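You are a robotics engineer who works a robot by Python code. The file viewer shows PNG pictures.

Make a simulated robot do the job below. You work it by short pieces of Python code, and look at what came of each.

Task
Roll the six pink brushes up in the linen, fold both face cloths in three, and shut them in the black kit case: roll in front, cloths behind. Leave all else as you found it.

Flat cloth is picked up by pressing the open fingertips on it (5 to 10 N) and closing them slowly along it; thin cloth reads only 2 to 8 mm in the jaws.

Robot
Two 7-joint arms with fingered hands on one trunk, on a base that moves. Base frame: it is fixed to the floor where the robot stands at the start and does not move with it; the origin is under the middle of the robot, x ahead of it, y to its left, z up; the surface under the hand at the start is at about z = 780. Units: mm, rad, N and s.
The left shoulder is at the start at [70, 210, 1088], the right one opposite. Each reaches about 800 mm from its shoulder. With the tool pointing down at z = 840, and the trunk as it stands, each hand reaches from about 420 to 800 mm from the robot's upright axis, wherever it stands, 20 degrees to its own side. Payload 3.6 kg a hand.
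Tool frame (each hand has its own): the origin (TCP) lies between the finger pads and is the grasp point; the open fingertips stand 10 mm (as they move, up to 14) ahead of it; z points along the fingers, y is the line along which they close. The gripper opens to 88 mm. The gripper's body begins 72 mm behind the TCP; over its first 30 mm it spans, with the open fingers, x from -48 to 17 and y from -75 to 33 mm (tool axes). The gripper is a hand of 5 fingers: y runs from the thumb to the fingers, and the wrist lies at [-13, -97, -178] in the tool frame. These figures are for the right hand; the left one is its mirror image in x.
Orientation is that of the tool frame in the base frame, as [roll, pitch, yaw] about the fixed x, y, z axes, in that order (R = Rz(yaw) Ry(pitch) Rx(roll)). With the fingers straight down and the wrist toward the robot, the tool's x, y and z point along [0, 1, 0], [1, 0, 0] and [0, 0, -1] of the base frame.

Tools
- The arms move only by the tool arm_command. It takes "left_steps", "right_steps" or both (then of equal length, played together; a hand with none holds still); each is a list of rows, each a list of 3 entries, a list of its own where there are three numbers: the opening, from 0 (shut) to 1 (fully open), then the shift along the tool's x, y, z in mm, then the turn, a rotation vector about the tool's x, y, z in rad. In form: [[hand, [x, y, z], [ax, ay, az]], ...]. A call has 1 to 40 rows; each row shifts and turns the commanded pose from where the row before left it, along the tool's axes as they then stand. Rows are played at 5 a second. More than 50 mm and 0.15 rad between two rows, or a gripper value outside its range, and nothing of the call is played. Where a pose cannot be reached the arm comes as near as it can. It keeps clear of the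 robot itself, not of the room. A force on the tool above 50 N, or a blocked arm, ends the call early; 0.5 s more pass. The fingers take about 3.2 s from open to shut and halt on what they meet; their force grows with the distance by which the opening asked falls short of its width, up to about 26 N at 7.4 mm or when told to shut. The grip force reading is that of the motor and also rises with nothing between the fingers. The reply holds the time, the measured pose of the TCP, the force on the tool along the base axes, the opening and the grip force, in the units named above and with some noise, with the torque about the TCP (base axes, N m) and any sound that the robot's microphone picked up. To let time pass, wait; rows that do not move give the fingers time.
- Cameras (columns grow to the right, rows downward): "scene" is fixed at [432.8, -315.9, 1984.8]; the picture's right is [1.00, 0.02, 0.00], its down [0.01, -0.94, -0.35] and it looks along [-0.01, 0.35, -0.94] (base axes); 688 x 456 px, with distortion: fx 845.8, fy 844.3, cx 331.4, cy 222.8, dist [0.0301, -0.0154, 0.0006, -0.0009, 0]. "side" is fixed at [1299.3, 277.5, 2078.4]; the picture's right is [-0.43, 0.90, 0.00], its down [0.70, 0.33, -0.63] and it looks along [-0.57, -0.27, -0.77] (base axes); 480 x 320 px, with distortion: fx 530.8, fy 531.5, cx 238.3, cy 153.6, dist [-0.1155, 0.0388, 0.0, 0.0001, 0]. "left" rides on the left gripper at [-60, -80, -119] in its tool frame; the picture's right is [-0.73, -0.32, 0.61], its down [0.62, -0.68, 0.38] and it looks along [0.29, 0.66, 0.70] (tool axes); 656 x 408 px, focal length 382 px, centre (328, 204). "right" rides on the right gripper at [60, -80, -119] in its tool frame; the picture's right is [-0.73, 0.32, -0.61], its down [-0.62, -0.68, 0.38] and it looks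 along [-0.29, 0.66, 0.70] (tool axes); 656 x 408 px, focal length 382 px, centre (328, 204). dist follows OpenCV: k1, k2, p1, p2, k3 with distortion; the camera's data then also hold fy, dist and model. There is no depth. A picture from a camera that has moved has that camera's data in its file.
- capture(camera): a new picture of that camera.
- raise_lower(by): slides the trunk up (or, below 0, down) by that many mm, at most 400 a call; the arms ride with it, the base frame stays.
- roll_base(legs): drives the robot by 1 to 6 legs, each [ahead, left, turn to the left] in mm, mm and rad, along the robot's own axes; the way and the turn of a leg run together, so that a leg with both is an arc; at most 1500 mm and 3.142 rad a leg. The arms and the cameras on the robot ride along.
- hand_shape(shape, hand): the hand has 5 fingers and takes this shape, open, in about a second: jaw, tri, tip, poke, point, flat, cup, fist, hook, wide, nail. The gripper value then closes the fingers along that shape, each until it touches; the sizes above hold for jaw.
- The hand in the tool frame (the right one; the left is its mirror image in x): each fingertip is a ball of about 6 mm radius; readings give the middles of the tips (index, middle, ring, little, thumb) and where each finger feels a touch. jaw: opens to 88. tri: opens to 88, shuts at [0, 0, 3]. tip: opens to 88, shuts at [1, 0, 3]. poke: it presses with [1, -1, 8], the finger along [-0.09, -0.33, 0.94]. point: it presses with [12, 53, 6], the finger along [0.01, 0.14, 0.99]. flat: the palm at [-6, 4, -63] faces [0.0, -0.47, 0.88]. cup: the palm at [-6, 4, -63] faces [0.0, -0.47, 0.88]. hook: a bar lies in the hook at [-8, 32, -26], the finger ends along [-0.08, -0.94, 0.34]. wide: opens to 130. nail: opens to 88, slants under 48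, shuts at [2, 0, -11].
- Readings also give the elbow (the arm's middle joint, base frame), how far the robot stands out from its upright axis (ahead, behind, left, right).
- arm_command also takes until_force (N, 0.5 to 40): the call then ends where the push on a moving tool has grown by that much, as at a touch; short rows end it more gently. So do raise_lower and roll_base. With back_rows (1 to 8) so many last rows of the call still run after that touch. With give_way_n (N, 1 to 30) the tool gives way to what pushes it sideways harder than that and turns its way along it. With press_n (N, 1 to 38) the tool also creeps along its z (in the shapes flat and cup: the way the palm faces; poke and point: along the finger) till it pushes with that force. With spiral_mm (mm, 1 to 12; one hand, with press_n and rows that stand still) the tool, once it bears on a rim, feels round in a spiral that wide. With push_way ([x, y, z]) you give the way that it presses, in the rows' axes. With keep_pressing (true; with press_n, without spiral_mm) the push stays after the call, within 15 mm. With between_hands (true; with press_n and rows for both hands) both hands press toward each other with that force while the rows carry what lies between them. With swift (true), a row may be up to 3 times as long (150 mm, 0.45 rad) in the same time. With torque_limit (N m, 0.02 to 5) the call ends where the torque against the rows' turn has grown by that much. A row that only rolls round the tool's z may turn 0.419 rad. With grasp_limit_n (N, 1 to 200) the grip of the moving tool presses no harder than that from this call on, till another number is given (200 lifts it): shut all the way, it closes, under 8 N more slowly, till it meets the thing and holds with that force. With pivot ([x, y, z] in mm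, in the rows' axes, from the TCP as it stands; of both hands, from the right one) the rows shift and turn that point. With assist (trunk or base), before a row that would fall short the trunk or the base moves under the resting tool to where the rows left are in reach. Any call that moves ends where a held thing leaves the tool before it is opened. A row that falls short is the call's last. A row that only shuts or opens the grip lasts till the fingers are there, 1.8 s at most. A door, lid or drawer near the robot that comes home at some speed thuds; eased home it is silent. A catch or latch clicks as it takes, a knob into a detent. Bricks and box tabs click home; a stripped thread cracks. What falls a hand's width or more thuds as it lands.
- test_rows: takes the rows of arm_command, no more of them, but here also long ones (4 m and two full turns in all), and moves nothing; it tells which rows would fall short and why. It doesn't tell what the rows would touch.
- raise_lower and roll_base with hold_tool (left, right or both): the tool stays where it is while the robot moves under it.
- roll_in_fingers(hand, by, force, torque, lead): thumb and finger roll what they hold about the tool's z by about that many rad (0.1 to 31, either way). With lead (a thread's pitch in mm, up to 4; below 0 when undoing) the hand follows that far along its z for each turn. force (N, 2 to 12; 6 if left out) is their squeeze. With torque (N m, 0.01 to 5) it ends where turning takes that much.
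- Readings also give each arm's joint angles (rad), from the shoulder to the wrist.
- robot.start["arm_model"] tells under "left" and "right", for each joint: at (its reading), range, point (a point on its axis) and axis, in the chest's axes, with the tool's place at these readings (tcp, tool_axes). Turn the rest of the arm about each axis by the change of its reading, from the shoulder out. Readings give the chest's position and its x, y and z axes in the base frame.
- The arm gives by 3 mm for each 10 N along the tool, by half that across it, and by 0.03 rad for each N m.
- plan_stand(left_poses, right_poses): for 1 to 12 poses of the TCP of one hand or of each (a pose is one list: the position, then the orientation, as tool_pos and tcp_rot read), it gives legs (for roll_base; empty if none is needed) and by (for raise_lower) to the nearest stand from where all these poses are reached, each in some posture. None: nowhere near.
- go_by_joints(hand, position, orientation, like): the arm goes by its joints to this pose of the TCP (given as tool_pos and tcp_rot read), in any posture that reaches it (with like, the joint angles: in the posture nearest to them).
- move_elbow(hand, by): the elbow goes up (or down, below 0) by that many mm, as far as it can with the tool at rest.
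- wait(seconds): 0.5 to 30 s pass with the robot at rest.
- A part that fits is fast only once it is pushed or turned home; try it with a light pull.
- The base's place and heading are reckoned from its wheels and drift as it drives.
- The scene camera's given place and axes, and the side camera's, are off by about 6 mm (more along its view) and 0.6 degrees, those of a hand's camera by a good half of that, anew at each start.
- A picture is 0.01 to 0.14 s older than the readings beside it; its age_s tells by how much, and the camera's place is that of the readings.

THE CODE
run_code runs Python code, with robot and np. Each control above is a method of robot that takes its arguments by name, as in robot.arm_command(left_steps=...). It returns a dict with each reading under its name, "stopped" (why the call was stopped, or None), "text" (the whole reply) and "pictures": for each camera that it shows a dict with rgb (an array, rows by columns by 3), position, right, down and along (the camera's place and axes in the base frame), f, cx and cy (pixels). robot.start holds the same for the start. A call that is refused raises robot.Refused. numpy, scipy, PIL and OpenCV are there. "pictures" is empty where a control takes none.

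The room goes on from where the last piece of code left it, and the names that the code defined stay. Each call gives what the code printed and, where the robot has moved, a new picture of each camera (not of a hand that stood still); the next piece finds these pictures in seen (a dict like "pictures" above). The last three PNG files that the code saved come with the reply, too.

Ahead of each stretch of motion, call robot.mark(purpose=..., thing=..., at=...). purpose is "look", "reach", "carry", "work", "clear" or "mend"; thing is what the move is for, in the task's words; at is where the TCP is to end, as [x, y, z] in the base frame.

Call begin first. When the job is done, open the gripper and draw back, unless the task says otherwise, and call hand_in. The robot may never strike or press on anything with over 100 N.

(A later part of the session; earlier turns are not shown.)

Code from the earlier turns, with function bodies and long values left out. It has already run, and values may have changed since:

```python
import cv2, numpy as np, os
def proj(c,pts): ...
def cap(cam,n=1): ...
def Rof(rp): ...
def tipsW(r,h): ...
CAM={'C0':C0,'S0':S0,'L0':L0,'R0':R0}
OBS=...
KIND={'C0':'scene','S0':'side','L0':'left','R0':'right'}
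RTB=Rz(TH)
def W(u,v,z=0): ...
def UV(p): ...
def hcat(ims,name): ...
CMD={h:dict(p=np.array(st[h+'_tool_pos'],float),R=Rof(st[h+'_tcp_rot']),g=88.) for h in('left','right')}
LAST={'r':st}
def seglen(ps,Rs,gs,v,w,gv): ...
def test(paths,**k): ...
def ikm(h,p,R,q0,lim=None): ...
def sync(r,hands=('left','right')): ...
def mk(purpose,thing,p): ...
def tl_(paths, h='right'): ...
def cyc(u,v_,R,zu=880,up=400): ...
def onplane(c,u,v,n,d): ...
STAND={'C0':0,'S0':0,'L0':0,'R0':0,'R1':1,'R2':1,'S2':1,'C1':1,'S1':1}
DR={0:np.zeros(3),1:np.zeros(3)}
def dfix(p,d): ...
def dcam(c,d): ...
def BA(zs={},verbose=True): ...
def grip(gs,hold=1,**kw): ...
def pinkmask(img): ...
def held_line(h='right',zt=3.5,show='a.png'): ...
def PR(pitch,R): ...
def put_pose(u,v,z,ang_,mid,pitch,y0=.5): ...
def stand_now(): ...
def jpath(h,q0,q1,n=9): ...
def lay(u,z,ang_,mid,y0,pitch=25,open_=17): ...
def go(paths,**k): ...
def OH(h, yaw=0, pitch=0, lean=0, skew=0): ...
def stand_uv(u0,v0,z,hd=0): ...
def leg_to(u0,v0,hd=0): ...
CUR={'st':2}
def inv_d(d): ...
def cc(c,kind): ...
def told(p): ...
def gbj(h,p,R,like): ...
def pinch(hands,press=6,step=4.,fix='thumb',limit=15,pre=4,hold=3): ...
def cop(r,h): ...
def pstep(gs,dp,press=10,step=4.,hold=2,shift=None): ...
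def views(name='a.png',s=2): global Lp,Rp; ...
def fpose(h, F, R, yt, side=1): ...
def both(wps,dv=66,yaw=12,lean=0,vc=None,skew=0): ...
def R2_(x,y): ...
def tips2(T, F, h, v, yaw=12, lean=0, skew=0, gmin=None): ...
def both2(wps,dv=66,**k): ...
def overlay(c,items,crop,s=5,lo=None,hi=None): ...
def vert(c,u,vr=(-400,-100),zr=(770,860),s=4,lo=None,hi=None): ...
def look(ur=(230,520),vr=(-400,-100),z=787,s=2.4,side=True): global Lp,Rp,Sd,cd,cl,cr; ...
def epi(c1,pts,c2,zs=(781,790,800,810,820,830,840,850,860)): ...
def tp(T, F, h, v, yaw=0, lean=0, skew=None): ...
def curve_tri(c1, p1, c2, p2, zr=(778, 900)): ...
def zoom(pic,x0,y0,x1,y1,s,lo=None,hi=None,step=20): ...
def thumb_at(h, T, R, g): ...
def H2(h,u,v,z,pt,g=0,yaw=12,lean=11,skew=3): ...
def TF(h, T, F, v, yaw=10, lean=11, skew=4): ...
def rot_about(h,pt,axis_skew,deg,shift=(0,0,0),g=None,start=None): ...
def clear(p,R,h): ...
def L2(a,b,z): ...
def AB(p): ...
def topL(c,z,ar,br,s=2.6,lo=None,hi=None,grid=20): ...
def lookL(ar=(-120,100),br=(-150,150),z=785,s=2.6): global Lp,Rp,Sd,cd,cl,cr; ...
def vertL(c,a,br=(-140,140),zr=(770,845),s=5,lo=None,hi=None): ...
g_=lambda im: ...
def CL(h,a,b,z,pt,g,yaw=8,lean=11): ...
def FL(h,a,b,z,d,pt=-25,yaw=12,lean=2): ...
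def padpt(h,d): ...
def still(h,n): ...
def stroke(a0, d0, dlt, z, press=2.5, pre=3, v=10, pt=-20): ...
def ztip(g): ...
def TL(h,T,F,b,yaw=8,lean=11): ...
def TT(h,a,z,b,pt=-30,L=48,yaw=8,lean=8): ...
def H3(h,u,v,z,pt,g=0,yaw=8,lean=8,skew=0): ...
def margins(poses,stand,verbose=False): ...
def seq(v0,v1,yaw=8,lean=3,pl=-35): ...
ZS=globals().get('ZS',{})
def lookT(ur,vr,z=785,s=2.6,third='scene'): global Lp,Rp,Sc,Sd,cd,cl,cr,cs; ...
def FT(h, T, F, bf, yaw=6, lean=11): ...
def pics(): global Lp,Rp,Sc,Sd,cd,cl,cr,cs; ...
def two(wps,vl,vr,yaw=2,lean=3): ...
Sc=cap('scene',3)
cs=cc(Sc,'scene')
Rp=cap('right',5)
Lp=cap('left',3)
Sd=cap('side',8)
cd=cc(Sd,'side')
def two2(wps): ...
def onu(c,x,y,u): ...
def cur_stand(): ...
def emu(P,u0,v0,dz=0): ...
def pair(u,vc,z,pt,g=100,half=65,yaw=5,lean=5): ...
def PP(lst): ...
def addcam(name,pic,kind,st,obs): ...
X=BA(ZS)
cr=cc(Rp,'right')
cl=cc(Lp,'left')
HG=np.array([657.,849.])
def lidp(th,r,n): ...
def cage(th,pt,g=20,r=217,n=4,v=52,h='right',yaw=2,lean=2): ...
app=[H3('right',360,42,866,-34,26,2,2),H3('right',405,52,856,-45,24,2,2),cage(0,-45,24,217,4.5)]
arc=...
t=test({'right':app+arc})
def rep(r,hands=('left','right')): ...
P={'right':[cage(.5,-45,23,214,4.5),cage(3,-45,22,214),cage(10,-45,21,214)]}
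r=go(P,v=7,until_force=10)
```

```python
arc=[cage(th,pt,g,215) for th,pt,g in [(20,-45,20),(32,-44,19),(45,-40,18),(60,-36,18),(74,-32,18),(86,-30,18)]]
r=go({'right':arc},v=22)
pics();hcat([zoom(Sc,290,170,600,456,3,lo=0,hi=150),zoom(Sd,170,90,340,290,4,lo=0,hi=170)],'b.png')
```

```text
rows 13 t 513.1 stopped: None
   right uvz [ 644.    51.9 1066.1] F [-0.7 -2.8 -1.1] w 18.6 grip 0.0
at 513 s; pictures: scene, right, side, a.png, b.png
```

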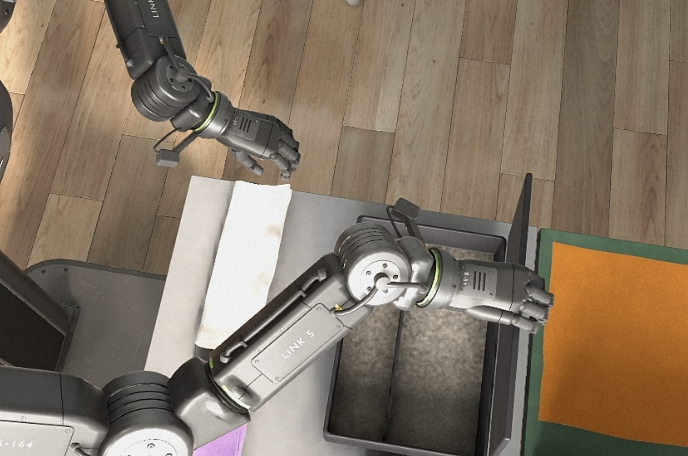

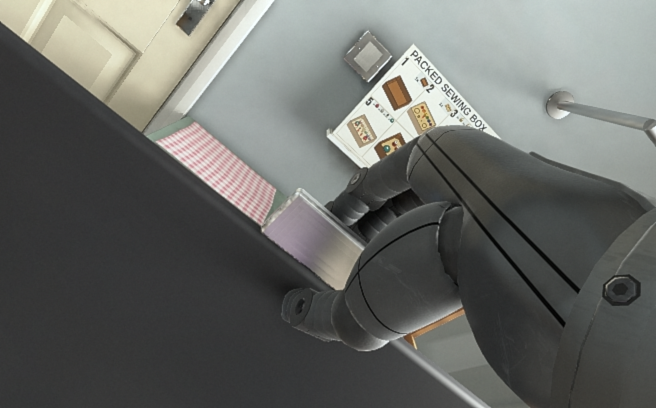

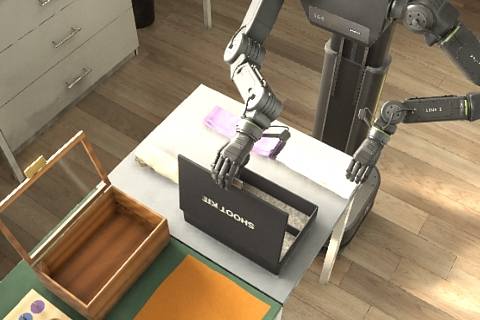

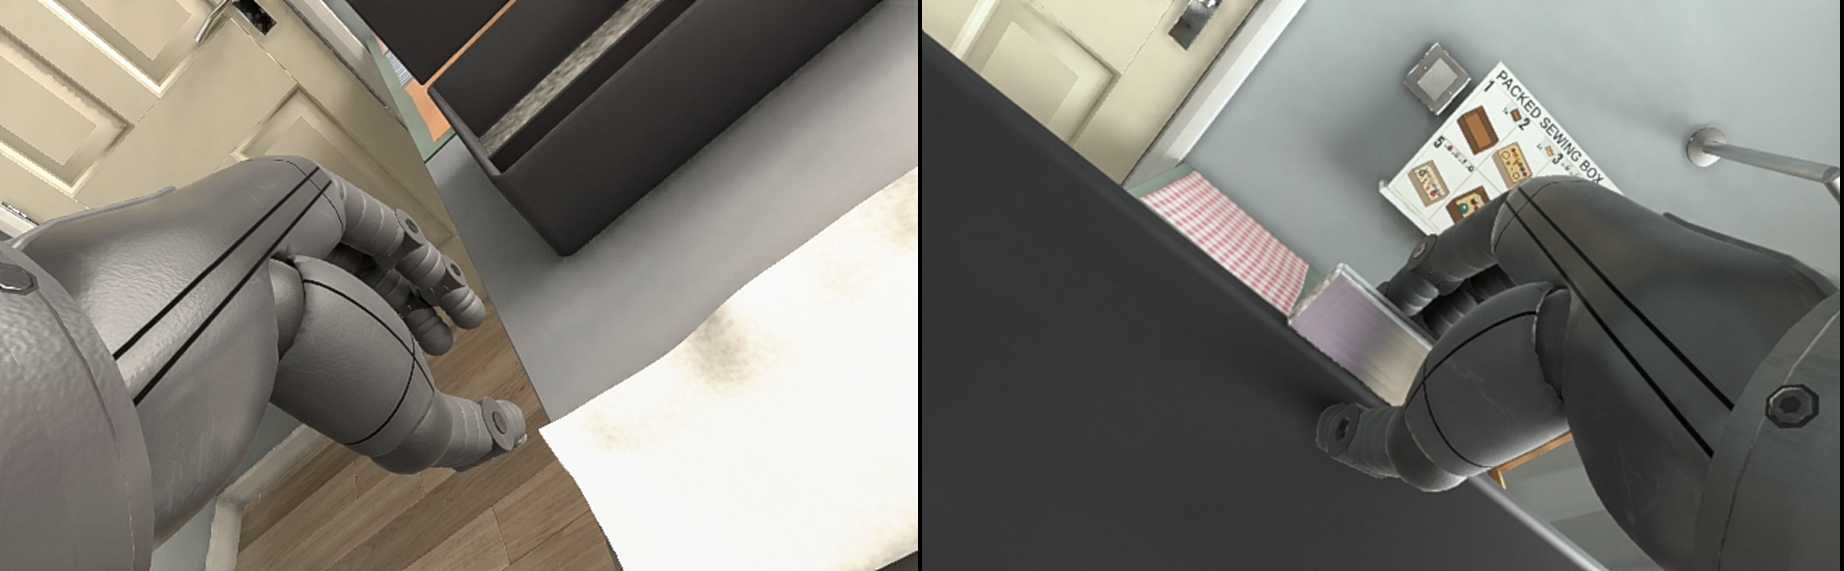

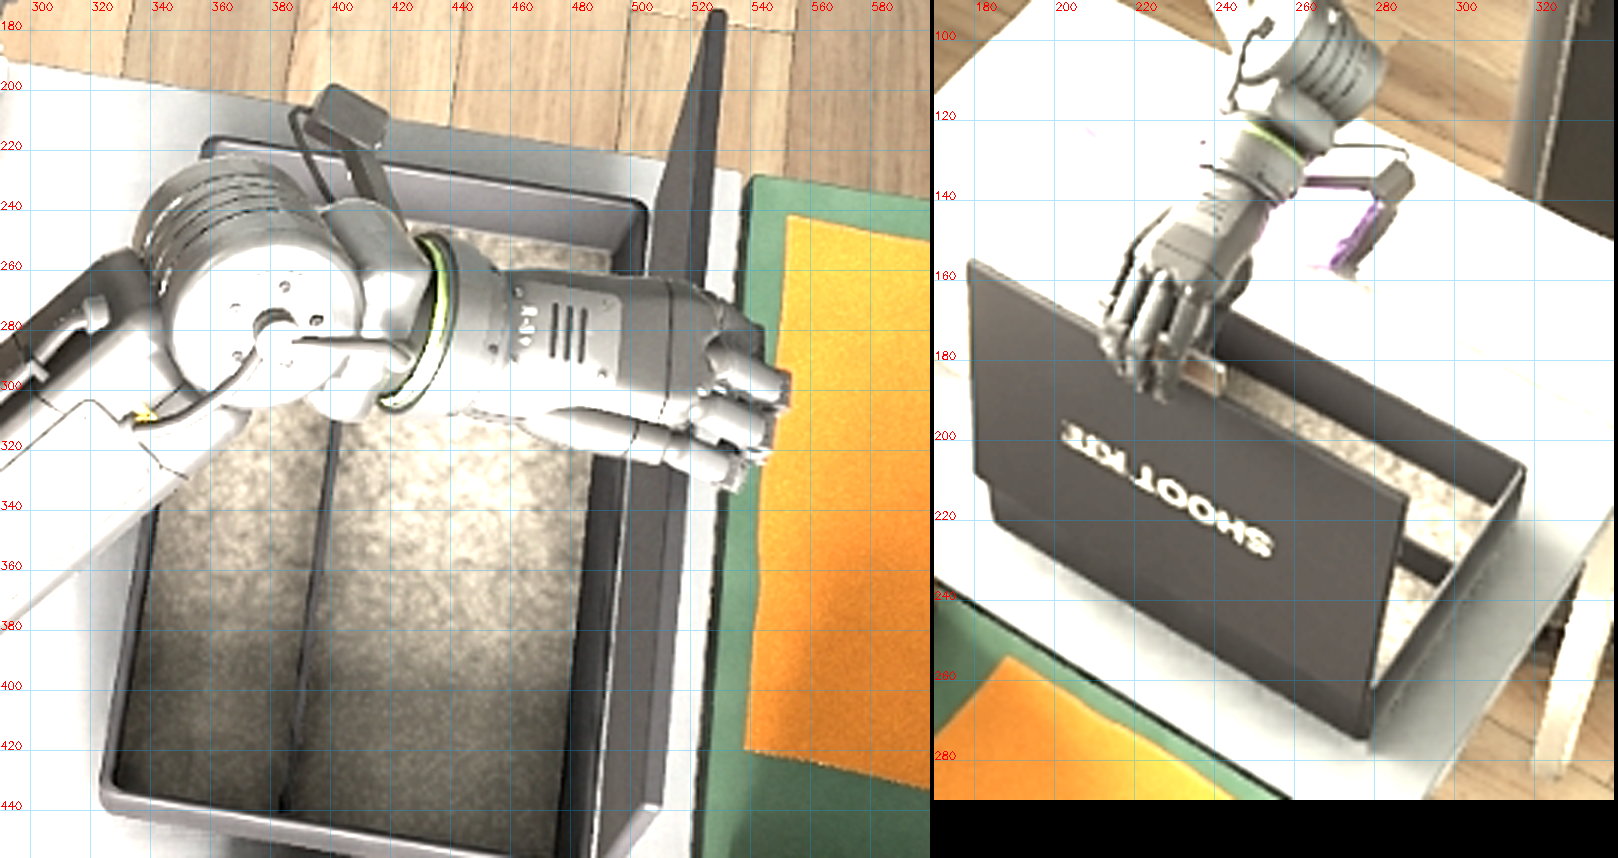

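```python
def lid_angle():
    global cr,Rp
    Rp=cap('right',2);cr=cc(Rp,'right');return Rp
r=go({'right':[cage(95,-29,20,215)]},v=12)
pics()
def draw_lid(c,th,im,col=(255,0,0)):
    pts=[(0,4,209),(213,4,209),(213,4,-105),(0,4,-105)]
    P=np.array([W(lidp(th,r_,n_)[0],v_,lidp(th,r_,n_)[1]) for r_,n_,v_ in pts]);return proj(c,P)
for th in(90,95,100): print(th,draw_lid(cs,th,None)[1:3].round(1).tolist(),draw_lid(cd,th,None)[1:3].round(1).tolist())
hcat([zoom(Sc,470,150,620,456,3,lo=0,hi=150),zoom(Sd,160,130,320,290,5,lo=0,hi=170)],'b.png')
```

```text
rows 3 t 514.3 stopped: None
   right uvz [ 678.5   53.1 1064.8] F [-0.2 -2.7 -1.4] w 20.0 grip 0.0
90 [[544.9, 177.0], [523.7, 443.0]] [[283.8, 222.1], [173.8, 160.3]]
95 [[560.2, 179.7], [540.9, 446.1]] [[279.4, 228.2], [169.1, 165.6]]
100 [[575.0, 182.9], [557.6, 449.3]] [[275.0, 234.8], [164.5, 171.2]]
at 514 s; pictures: scene, right, side, a.png, b.png
```

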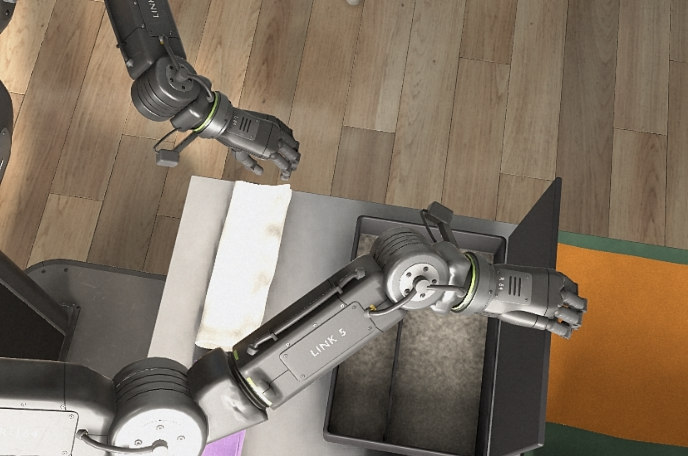

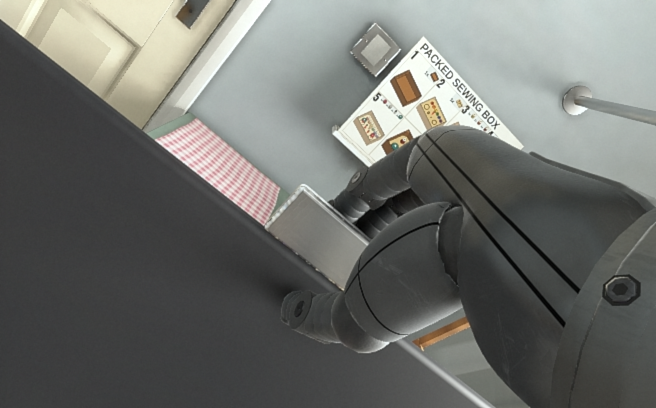

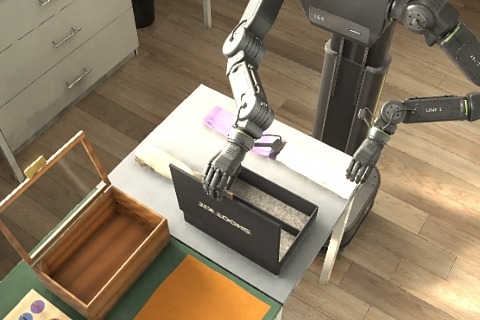

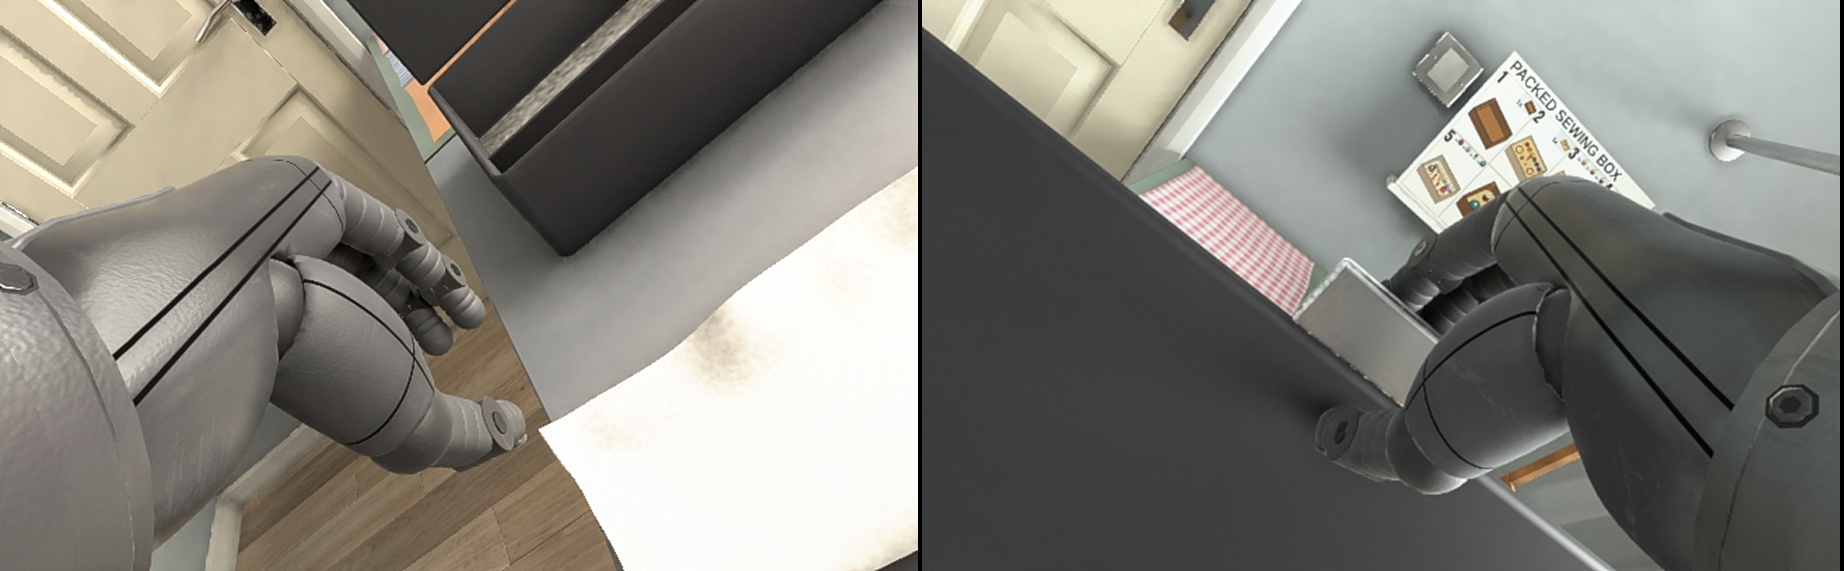

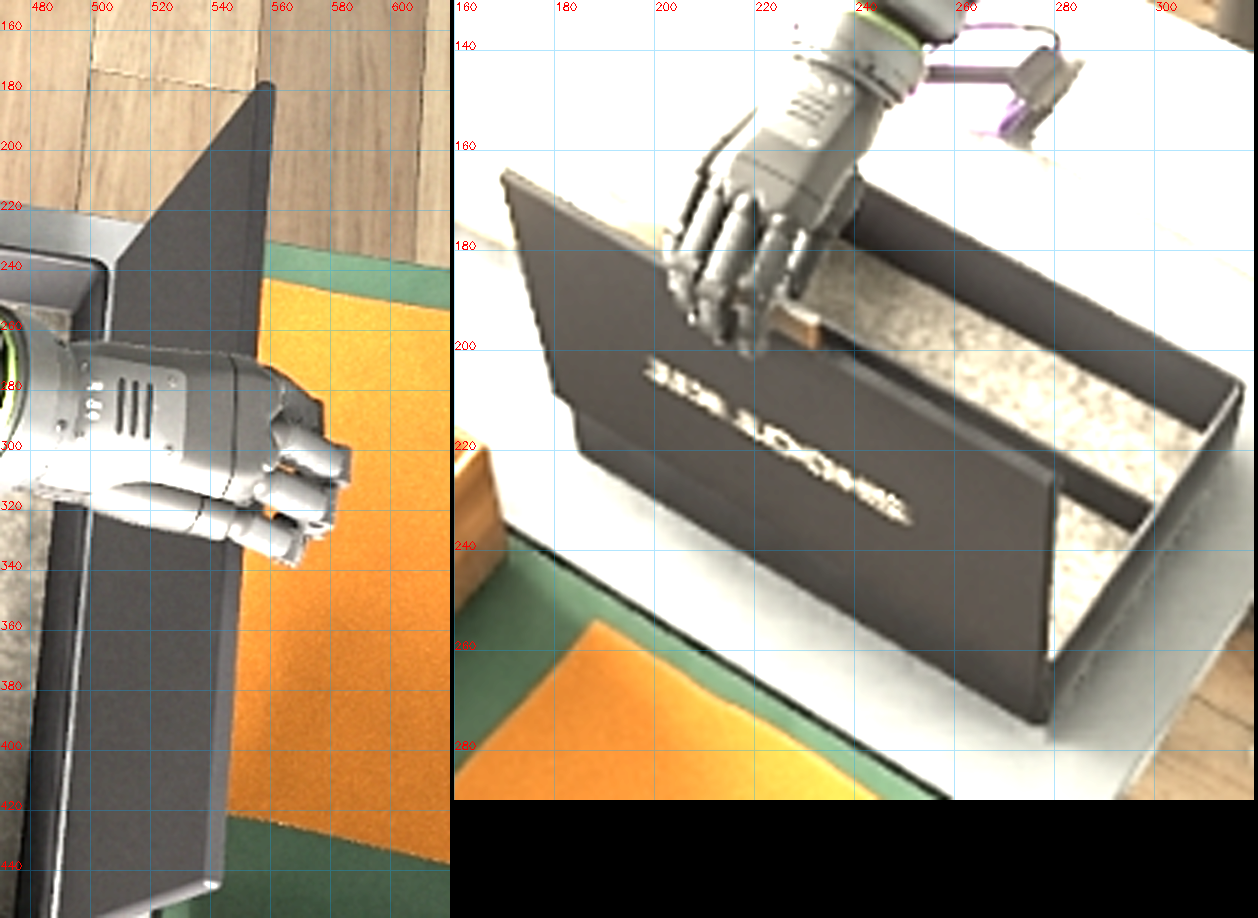

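```python
F0=np.array(robot.wait(seconds=0.5)['right_ft_force']) if False else np.array(LAST['r']['right_ft_force'])
r=go({'right':[cage(101,-30,24,215,5)]},v=9,hold=2,until_force=3.5)
pics()
for th in(95,100,105): print(th,draw_lid(cs,th,None)[1:3].round(1).tolist(),draw_lid(cd,th,None)[1:3].round(1).tolist())
hcat([zoom(Sc,470,150,620,456,3,lo=0,hi=150),zoom(Sd,160,130,320,290,5,lo=0,hi=170)],'b.png')
print([l for l in r['text'].split('\n') if 'touch' in l or 'mean' in l or 'torque' in l])
```

```text
rows 5 t 515.8 stopped: None
   right uvz [ 701.9   52.8 1061.5] F [-0.6 -2.2 -0.8] w 23.7 grip 0.0
95 [[560.2, 179.7], [540.9, 446.1]] [[279.4, 228.2], [169.1, 165.6]]
100 [[575.0, 182.9], [557.6, 449.3]] [[275.0, 234.8], [164.5, 171.2]]
105 [[589.2, 186.6], [573.6, 452.7]] [[270.6, 241.7], [160.0, 177.3]]
['left_mean force: [0.14, 0.6, 0.11]', 'left_torque: [-0.03, -0.01, -0.04]', 'right_mean force: [-0.38, -2.37, -0.81]', 'right_torque: [0.14, -0.09, 0.27]']
at 516 s; pictures: scene, right, side, a.png, b.png
```

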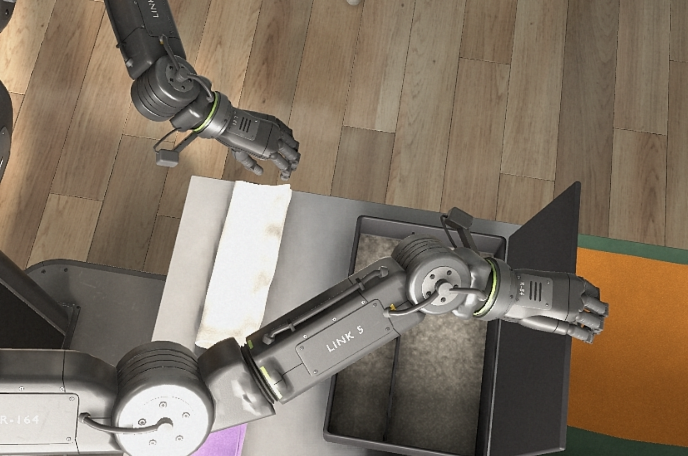

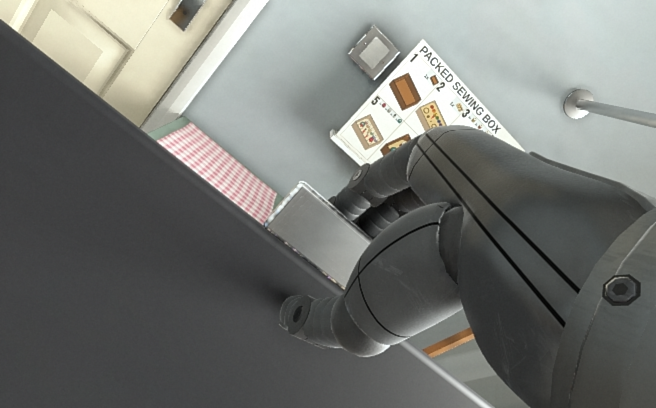

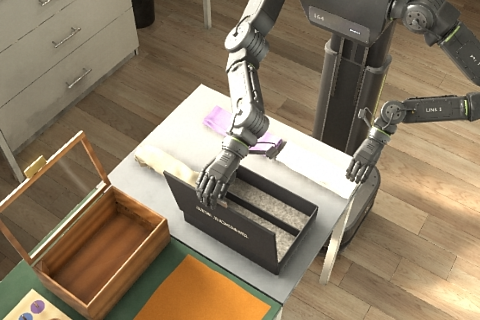

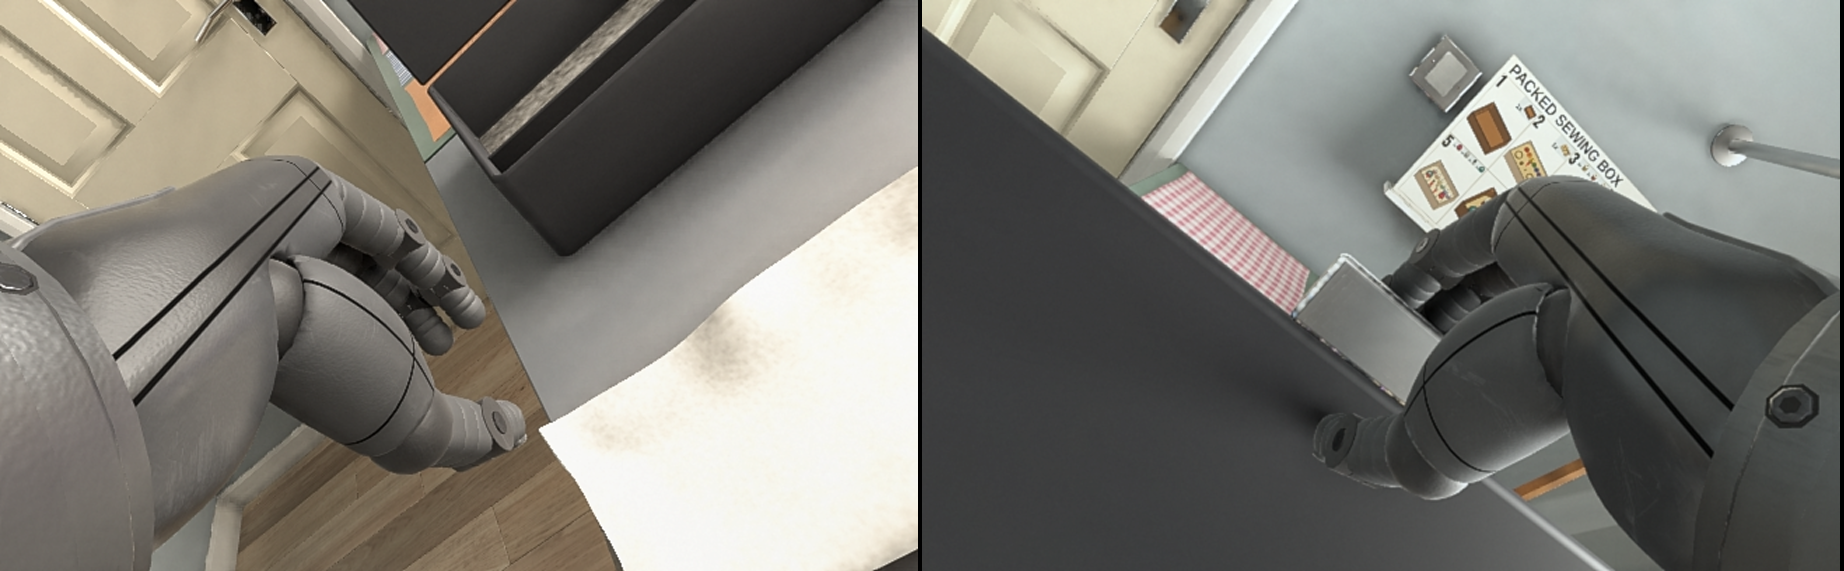

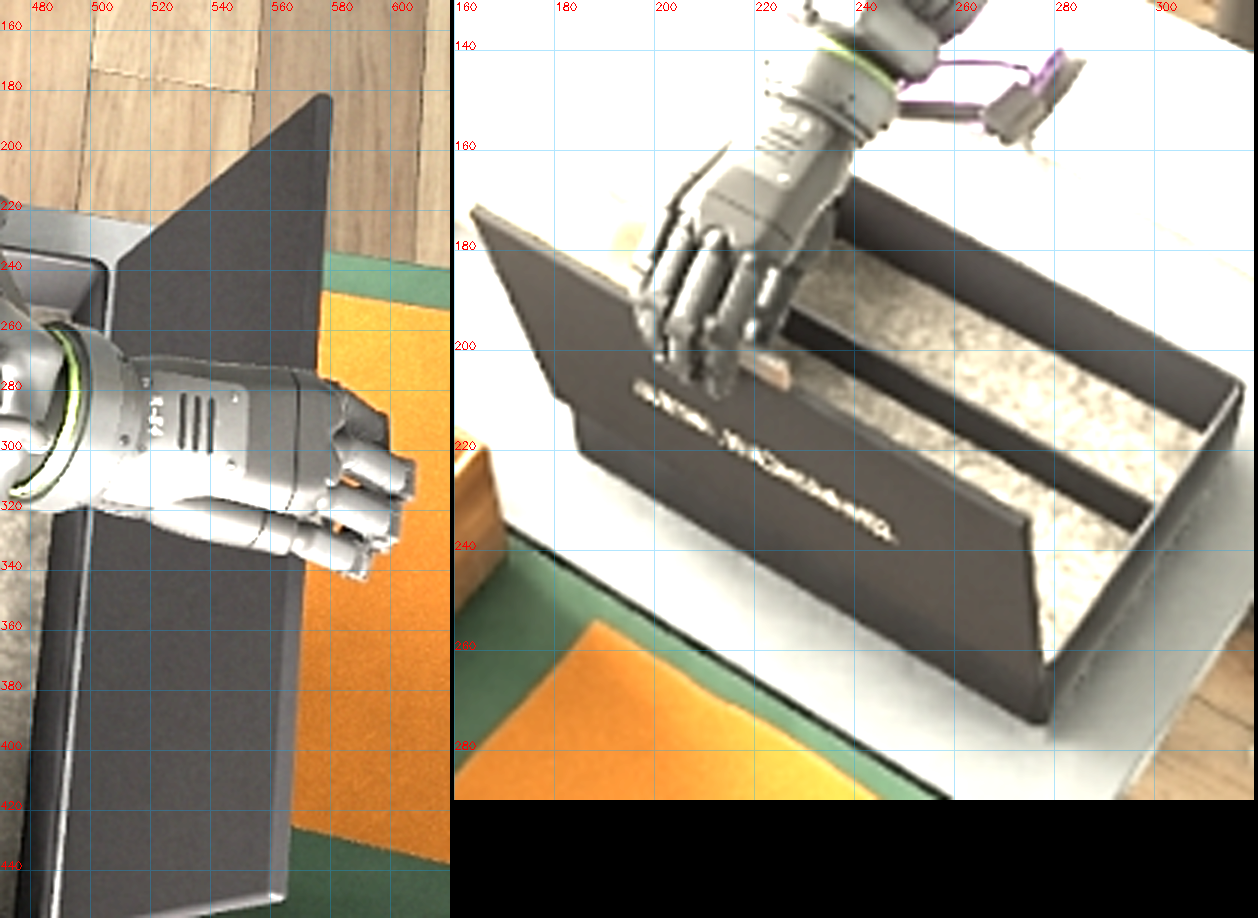

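```python
def lead(th,pt,g,r=229,n=14,v=52,h='right'):
    f=lidp(th,r,n);R=OH(h,2,pt,2);return W(f[0],v,f[1])-R@np.array([0,g/2+6,3]),R,g
tp=tipsW(LAST['r'],'right');
def lidrn(p,th):
    d=np.array(UV(p))[[0,2]]-HG;t=np.radians(th);return np.array([-d[0]*np.cos(t)+d[1]*np.sin(t),d[0]*np.sin(t)+d[1]*np.cos(t)]).round(1)
print([lidrn(x,101) for x in tp])
for th,pt,g in[(105,-30,38),(108,-32,42),(110,-36,44),(112,-40,46)]:
    p,R,g_=lead(th,pt,g);print(th,AB(p),'thumb',lidrn(p+R@[0,-(g/2+6),2],th),test({'right':[(p,R,g_)]})[:150].split('\n')[0])
```

```text
[array([226.7,  19.1]), array([226.3,  19.7]), array([228.7,  19. ]), array([237.2,  14. ]), array([204.1,  -9.5])]
105 [ 706.7   51.  1056.7] thumb [194.4 -22. ] every row is in reach
108 [ 716.6   51.  1050.7] thumb [188.3 -21.5] every row is in reach
110 [ 724.1   50.9 1045.4] thumb [183.2 -18.1] every row is in reach
112 [ 731.6   50.9 1039.8] thumb [178.3 -14.1] every row is in reach
at 516 s; pictures: scene, side
```

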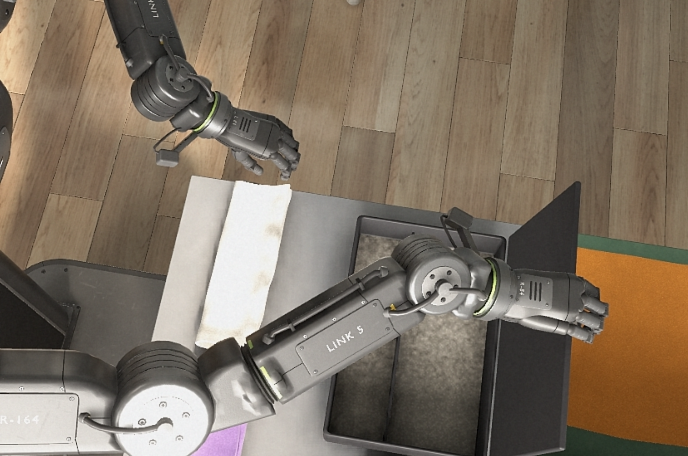

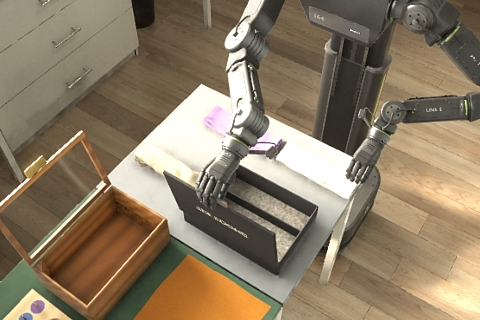

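```python
r=go({'right':[lead(104.5,-29,41,227,19)]},v=7,hold=2)
pics()
hcat([zoom(Sc,470,150,620,456,3,lo=0,hi=150),zoom(Sd,150,130,310,290,5,lo=0,hi=170)],'b.png')
```

```text
rows 6 t 517.2 stopped: None
   right uvz [ 707.7   52.1 1053.9] F [-0.2 -3.1 -0.4] w 40.2 grip 0.1
at 517 s; pictures: scene, right, side, a.png, b.png
```

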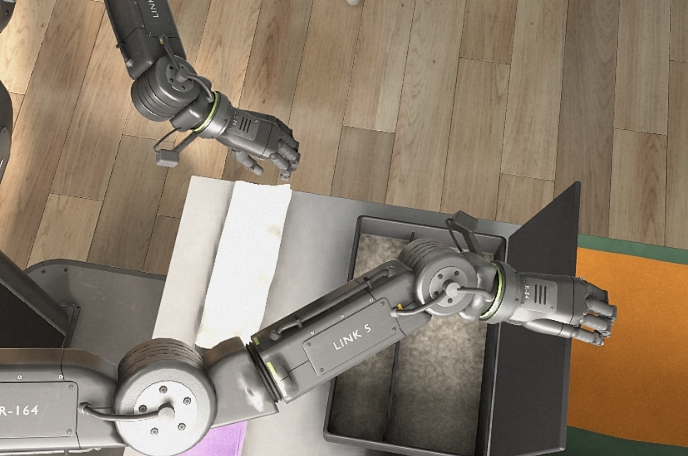

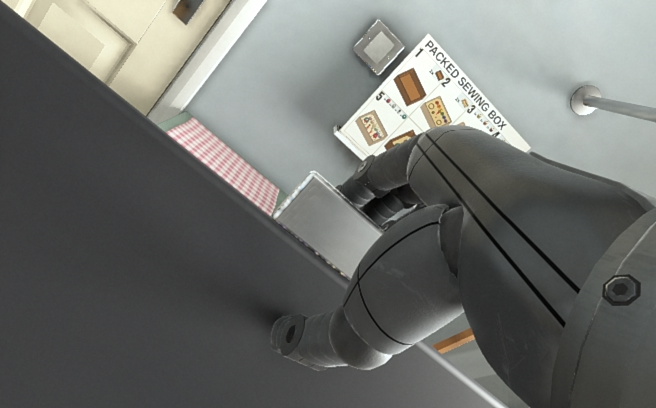

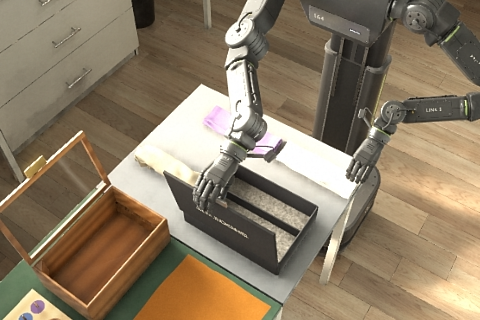

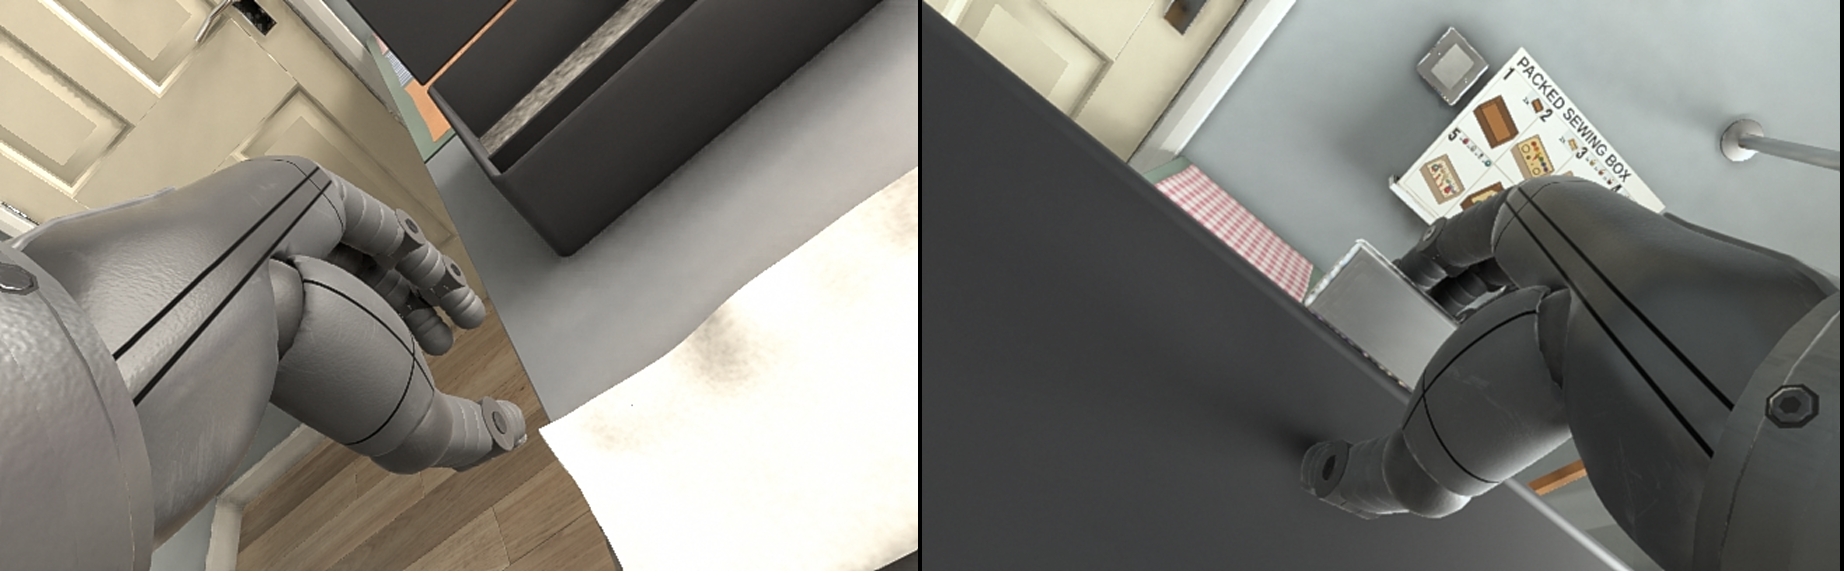

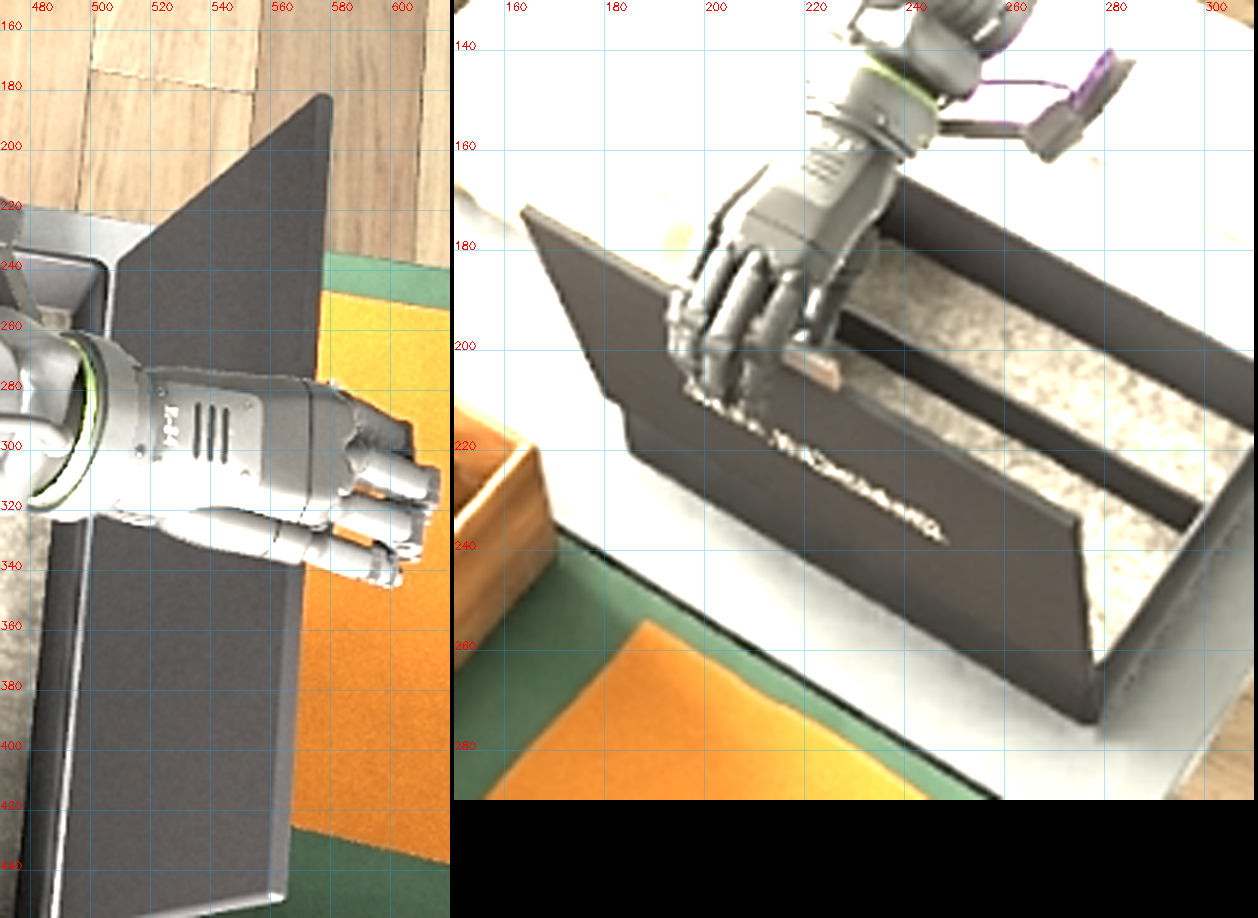

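```python
p0=UV(CMD['right']['p'])
PR_=[H3('right',p0[0]+3,52,p0[2]+32,-29,42,2,2),H3('right',660,52,1100,-28,48,2,2),H3('right',520,52,1040,-18,70,3,4),H3('right',350,56,915,-6,105,3,4),H3('right',292,57,862,-2,112,3,4)]
l0=(CMD['left']['p'],CMD['left']['R'],CMD['left']['g'])
PL=[l0,l0,H3('left',304,228,880,-10,65,3,4),H3('left',296,203,874,-5,102,3,4),H3('left',292,193,862,-2,112,3,4)]
print(test({'left':PL,'right':PR_})[:200])
mk('clear','lid of the black kit case',PR_[1][0])
r=go({'left':PL[:2],'right':PR_[:2]},v=[14,26])
mk('reach','white face cloth',PR_[-1][0])
r=go({'left':PL[2:],'right':PR_[2:]},v=[40,40,28],gv=7)
lookT((200,400),(-40,290),z=792,s=2.2)
```

```text
every row is in reach
left fingertips at the last pose, as now bent (base frame): [[336.0, 140.0, 859.0], [339.0, 153.0, 859.0], [342.0, 167.0, 861.0], [346.0, 180.0, 870.0], [298.0, 152.0, 858.0]]
ri
rows 5 t 518.7 stopped: None
   left uvz [308.3 240.9 878.6] F [0.1 0.6 0.2] w 26.9 grip 0.2
   right uvz [ 659.6   52.6 1100.4] F [-0.1 -2.6 -0.7] w 46.7 grip 0.0
rows 14 t 522.7 stopped: None
   left uvz [292.4 193.  861.7] F [0.4 0.4 0. ] w 112.0 grip 0.0
   right uvz [291.9  56.8 862.3] F [-0.4 -1.3 -0.3] w 112.0 grip 0.1
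left [[354.3, 185.6, 869.1], [355.7, 199.1, 867.4], [354.8, 213.2, 869.5], [230.6, 196.1, 865.9]]
right [[352.6, 63.8, 870.0], [354.6, 50.0, 867.6], [354.7, 37.0, 869.5], [229.8, 53.2, 866.4]]
at 523 s; pictures: scene, right, left, side, a.png, b.png, c.png
```

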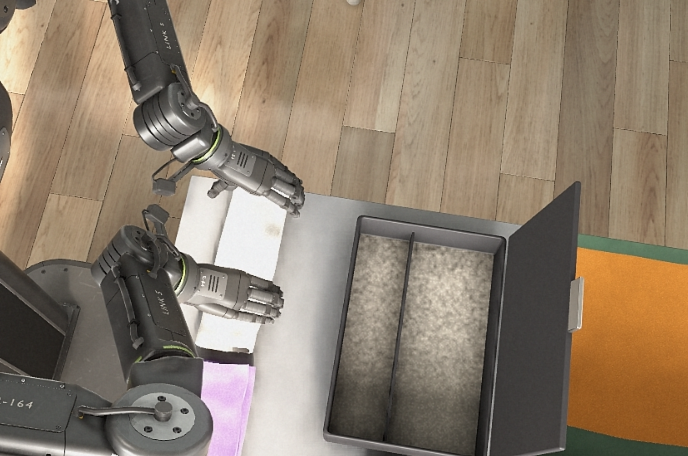

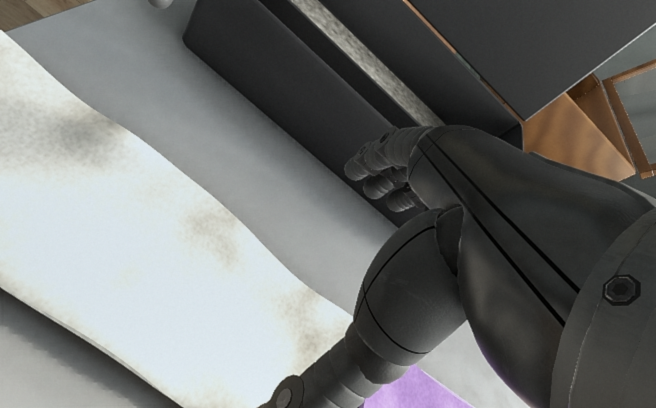

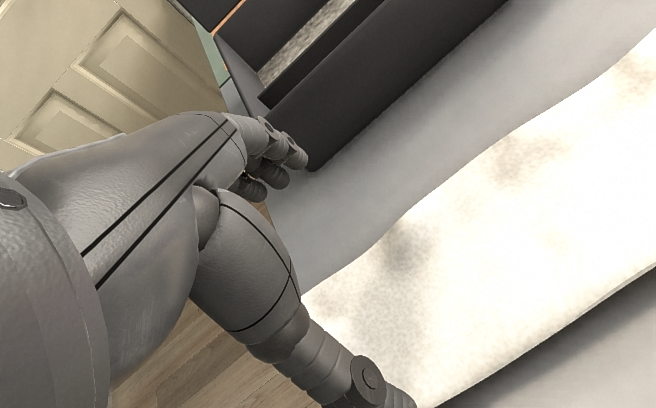

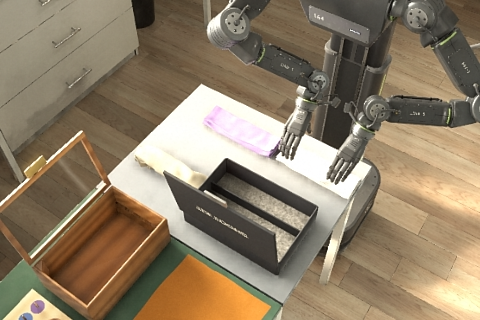

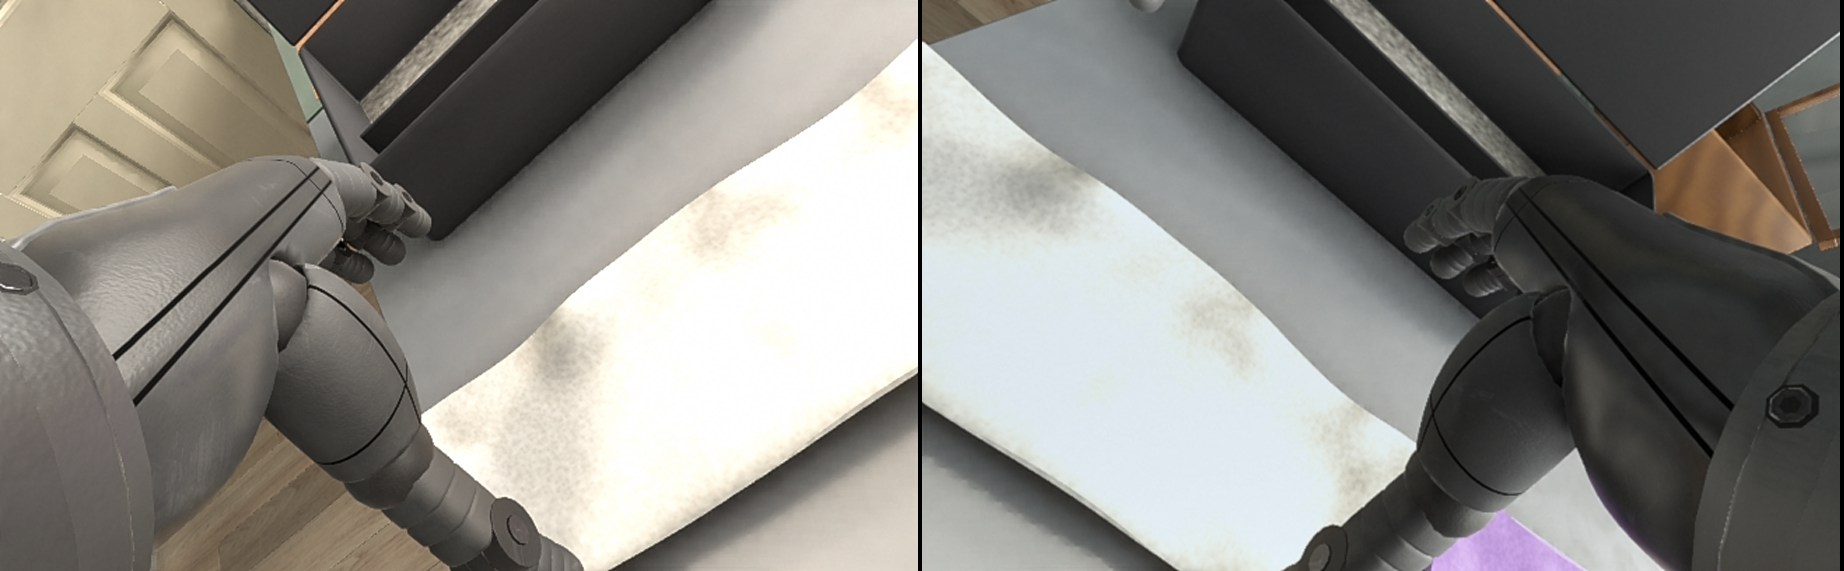

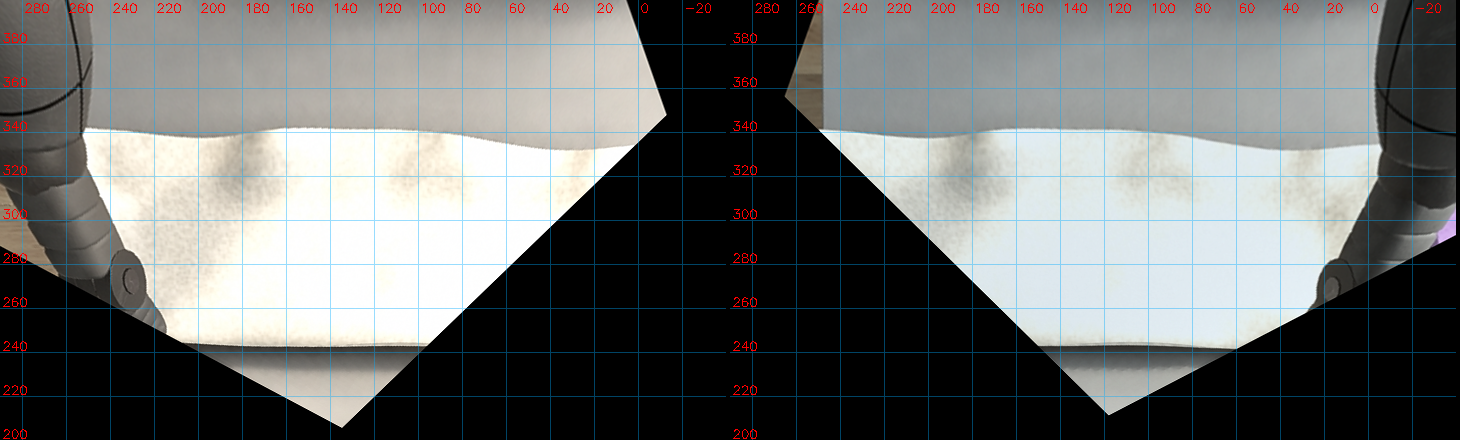

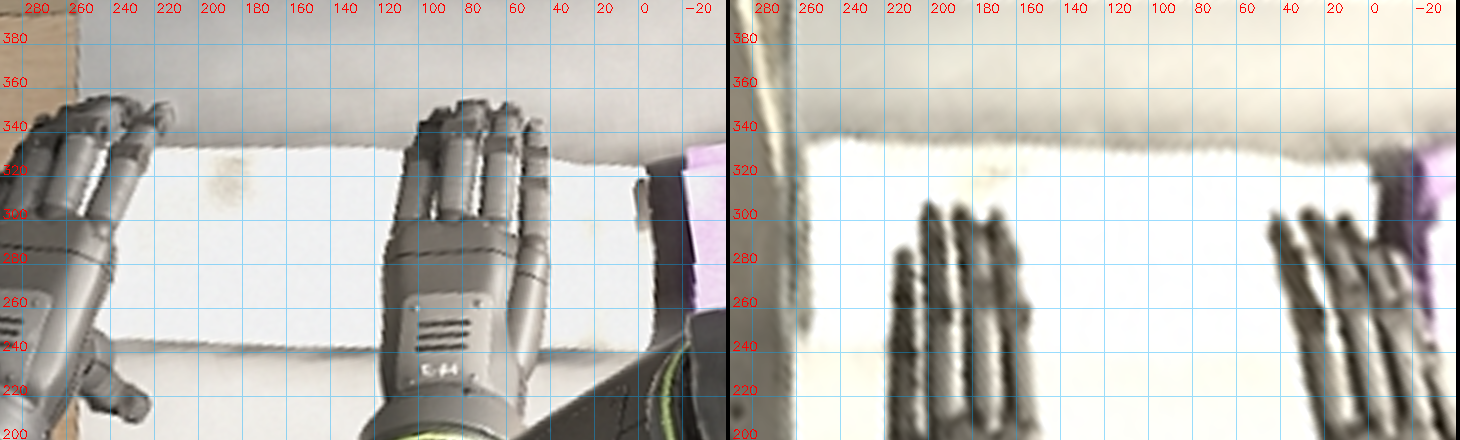

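```python
Sc8=cap('scene',8);Sd8=cap('side',12);cs=cc(Sc8,'scene');cd=cc(Sd8,'side')
hcat([zoom(Sc8,340,200,520,290,8,lo=0,hi=170,step=10)],'a.png')
hcat([zoom(Sc8,310,390,500,456,8,lo=0,hi=130,step=10)],'b.png')
hcat([zoom(Sd8,195,150,325,280,8,lo=0,hi=170,step=10),zoom(Lp,200,20,320,130,4,lo=0,hi=110,step=10)],'c.png')
```

```text
at 523 s; pictures: a.png, b.png, c.png
```

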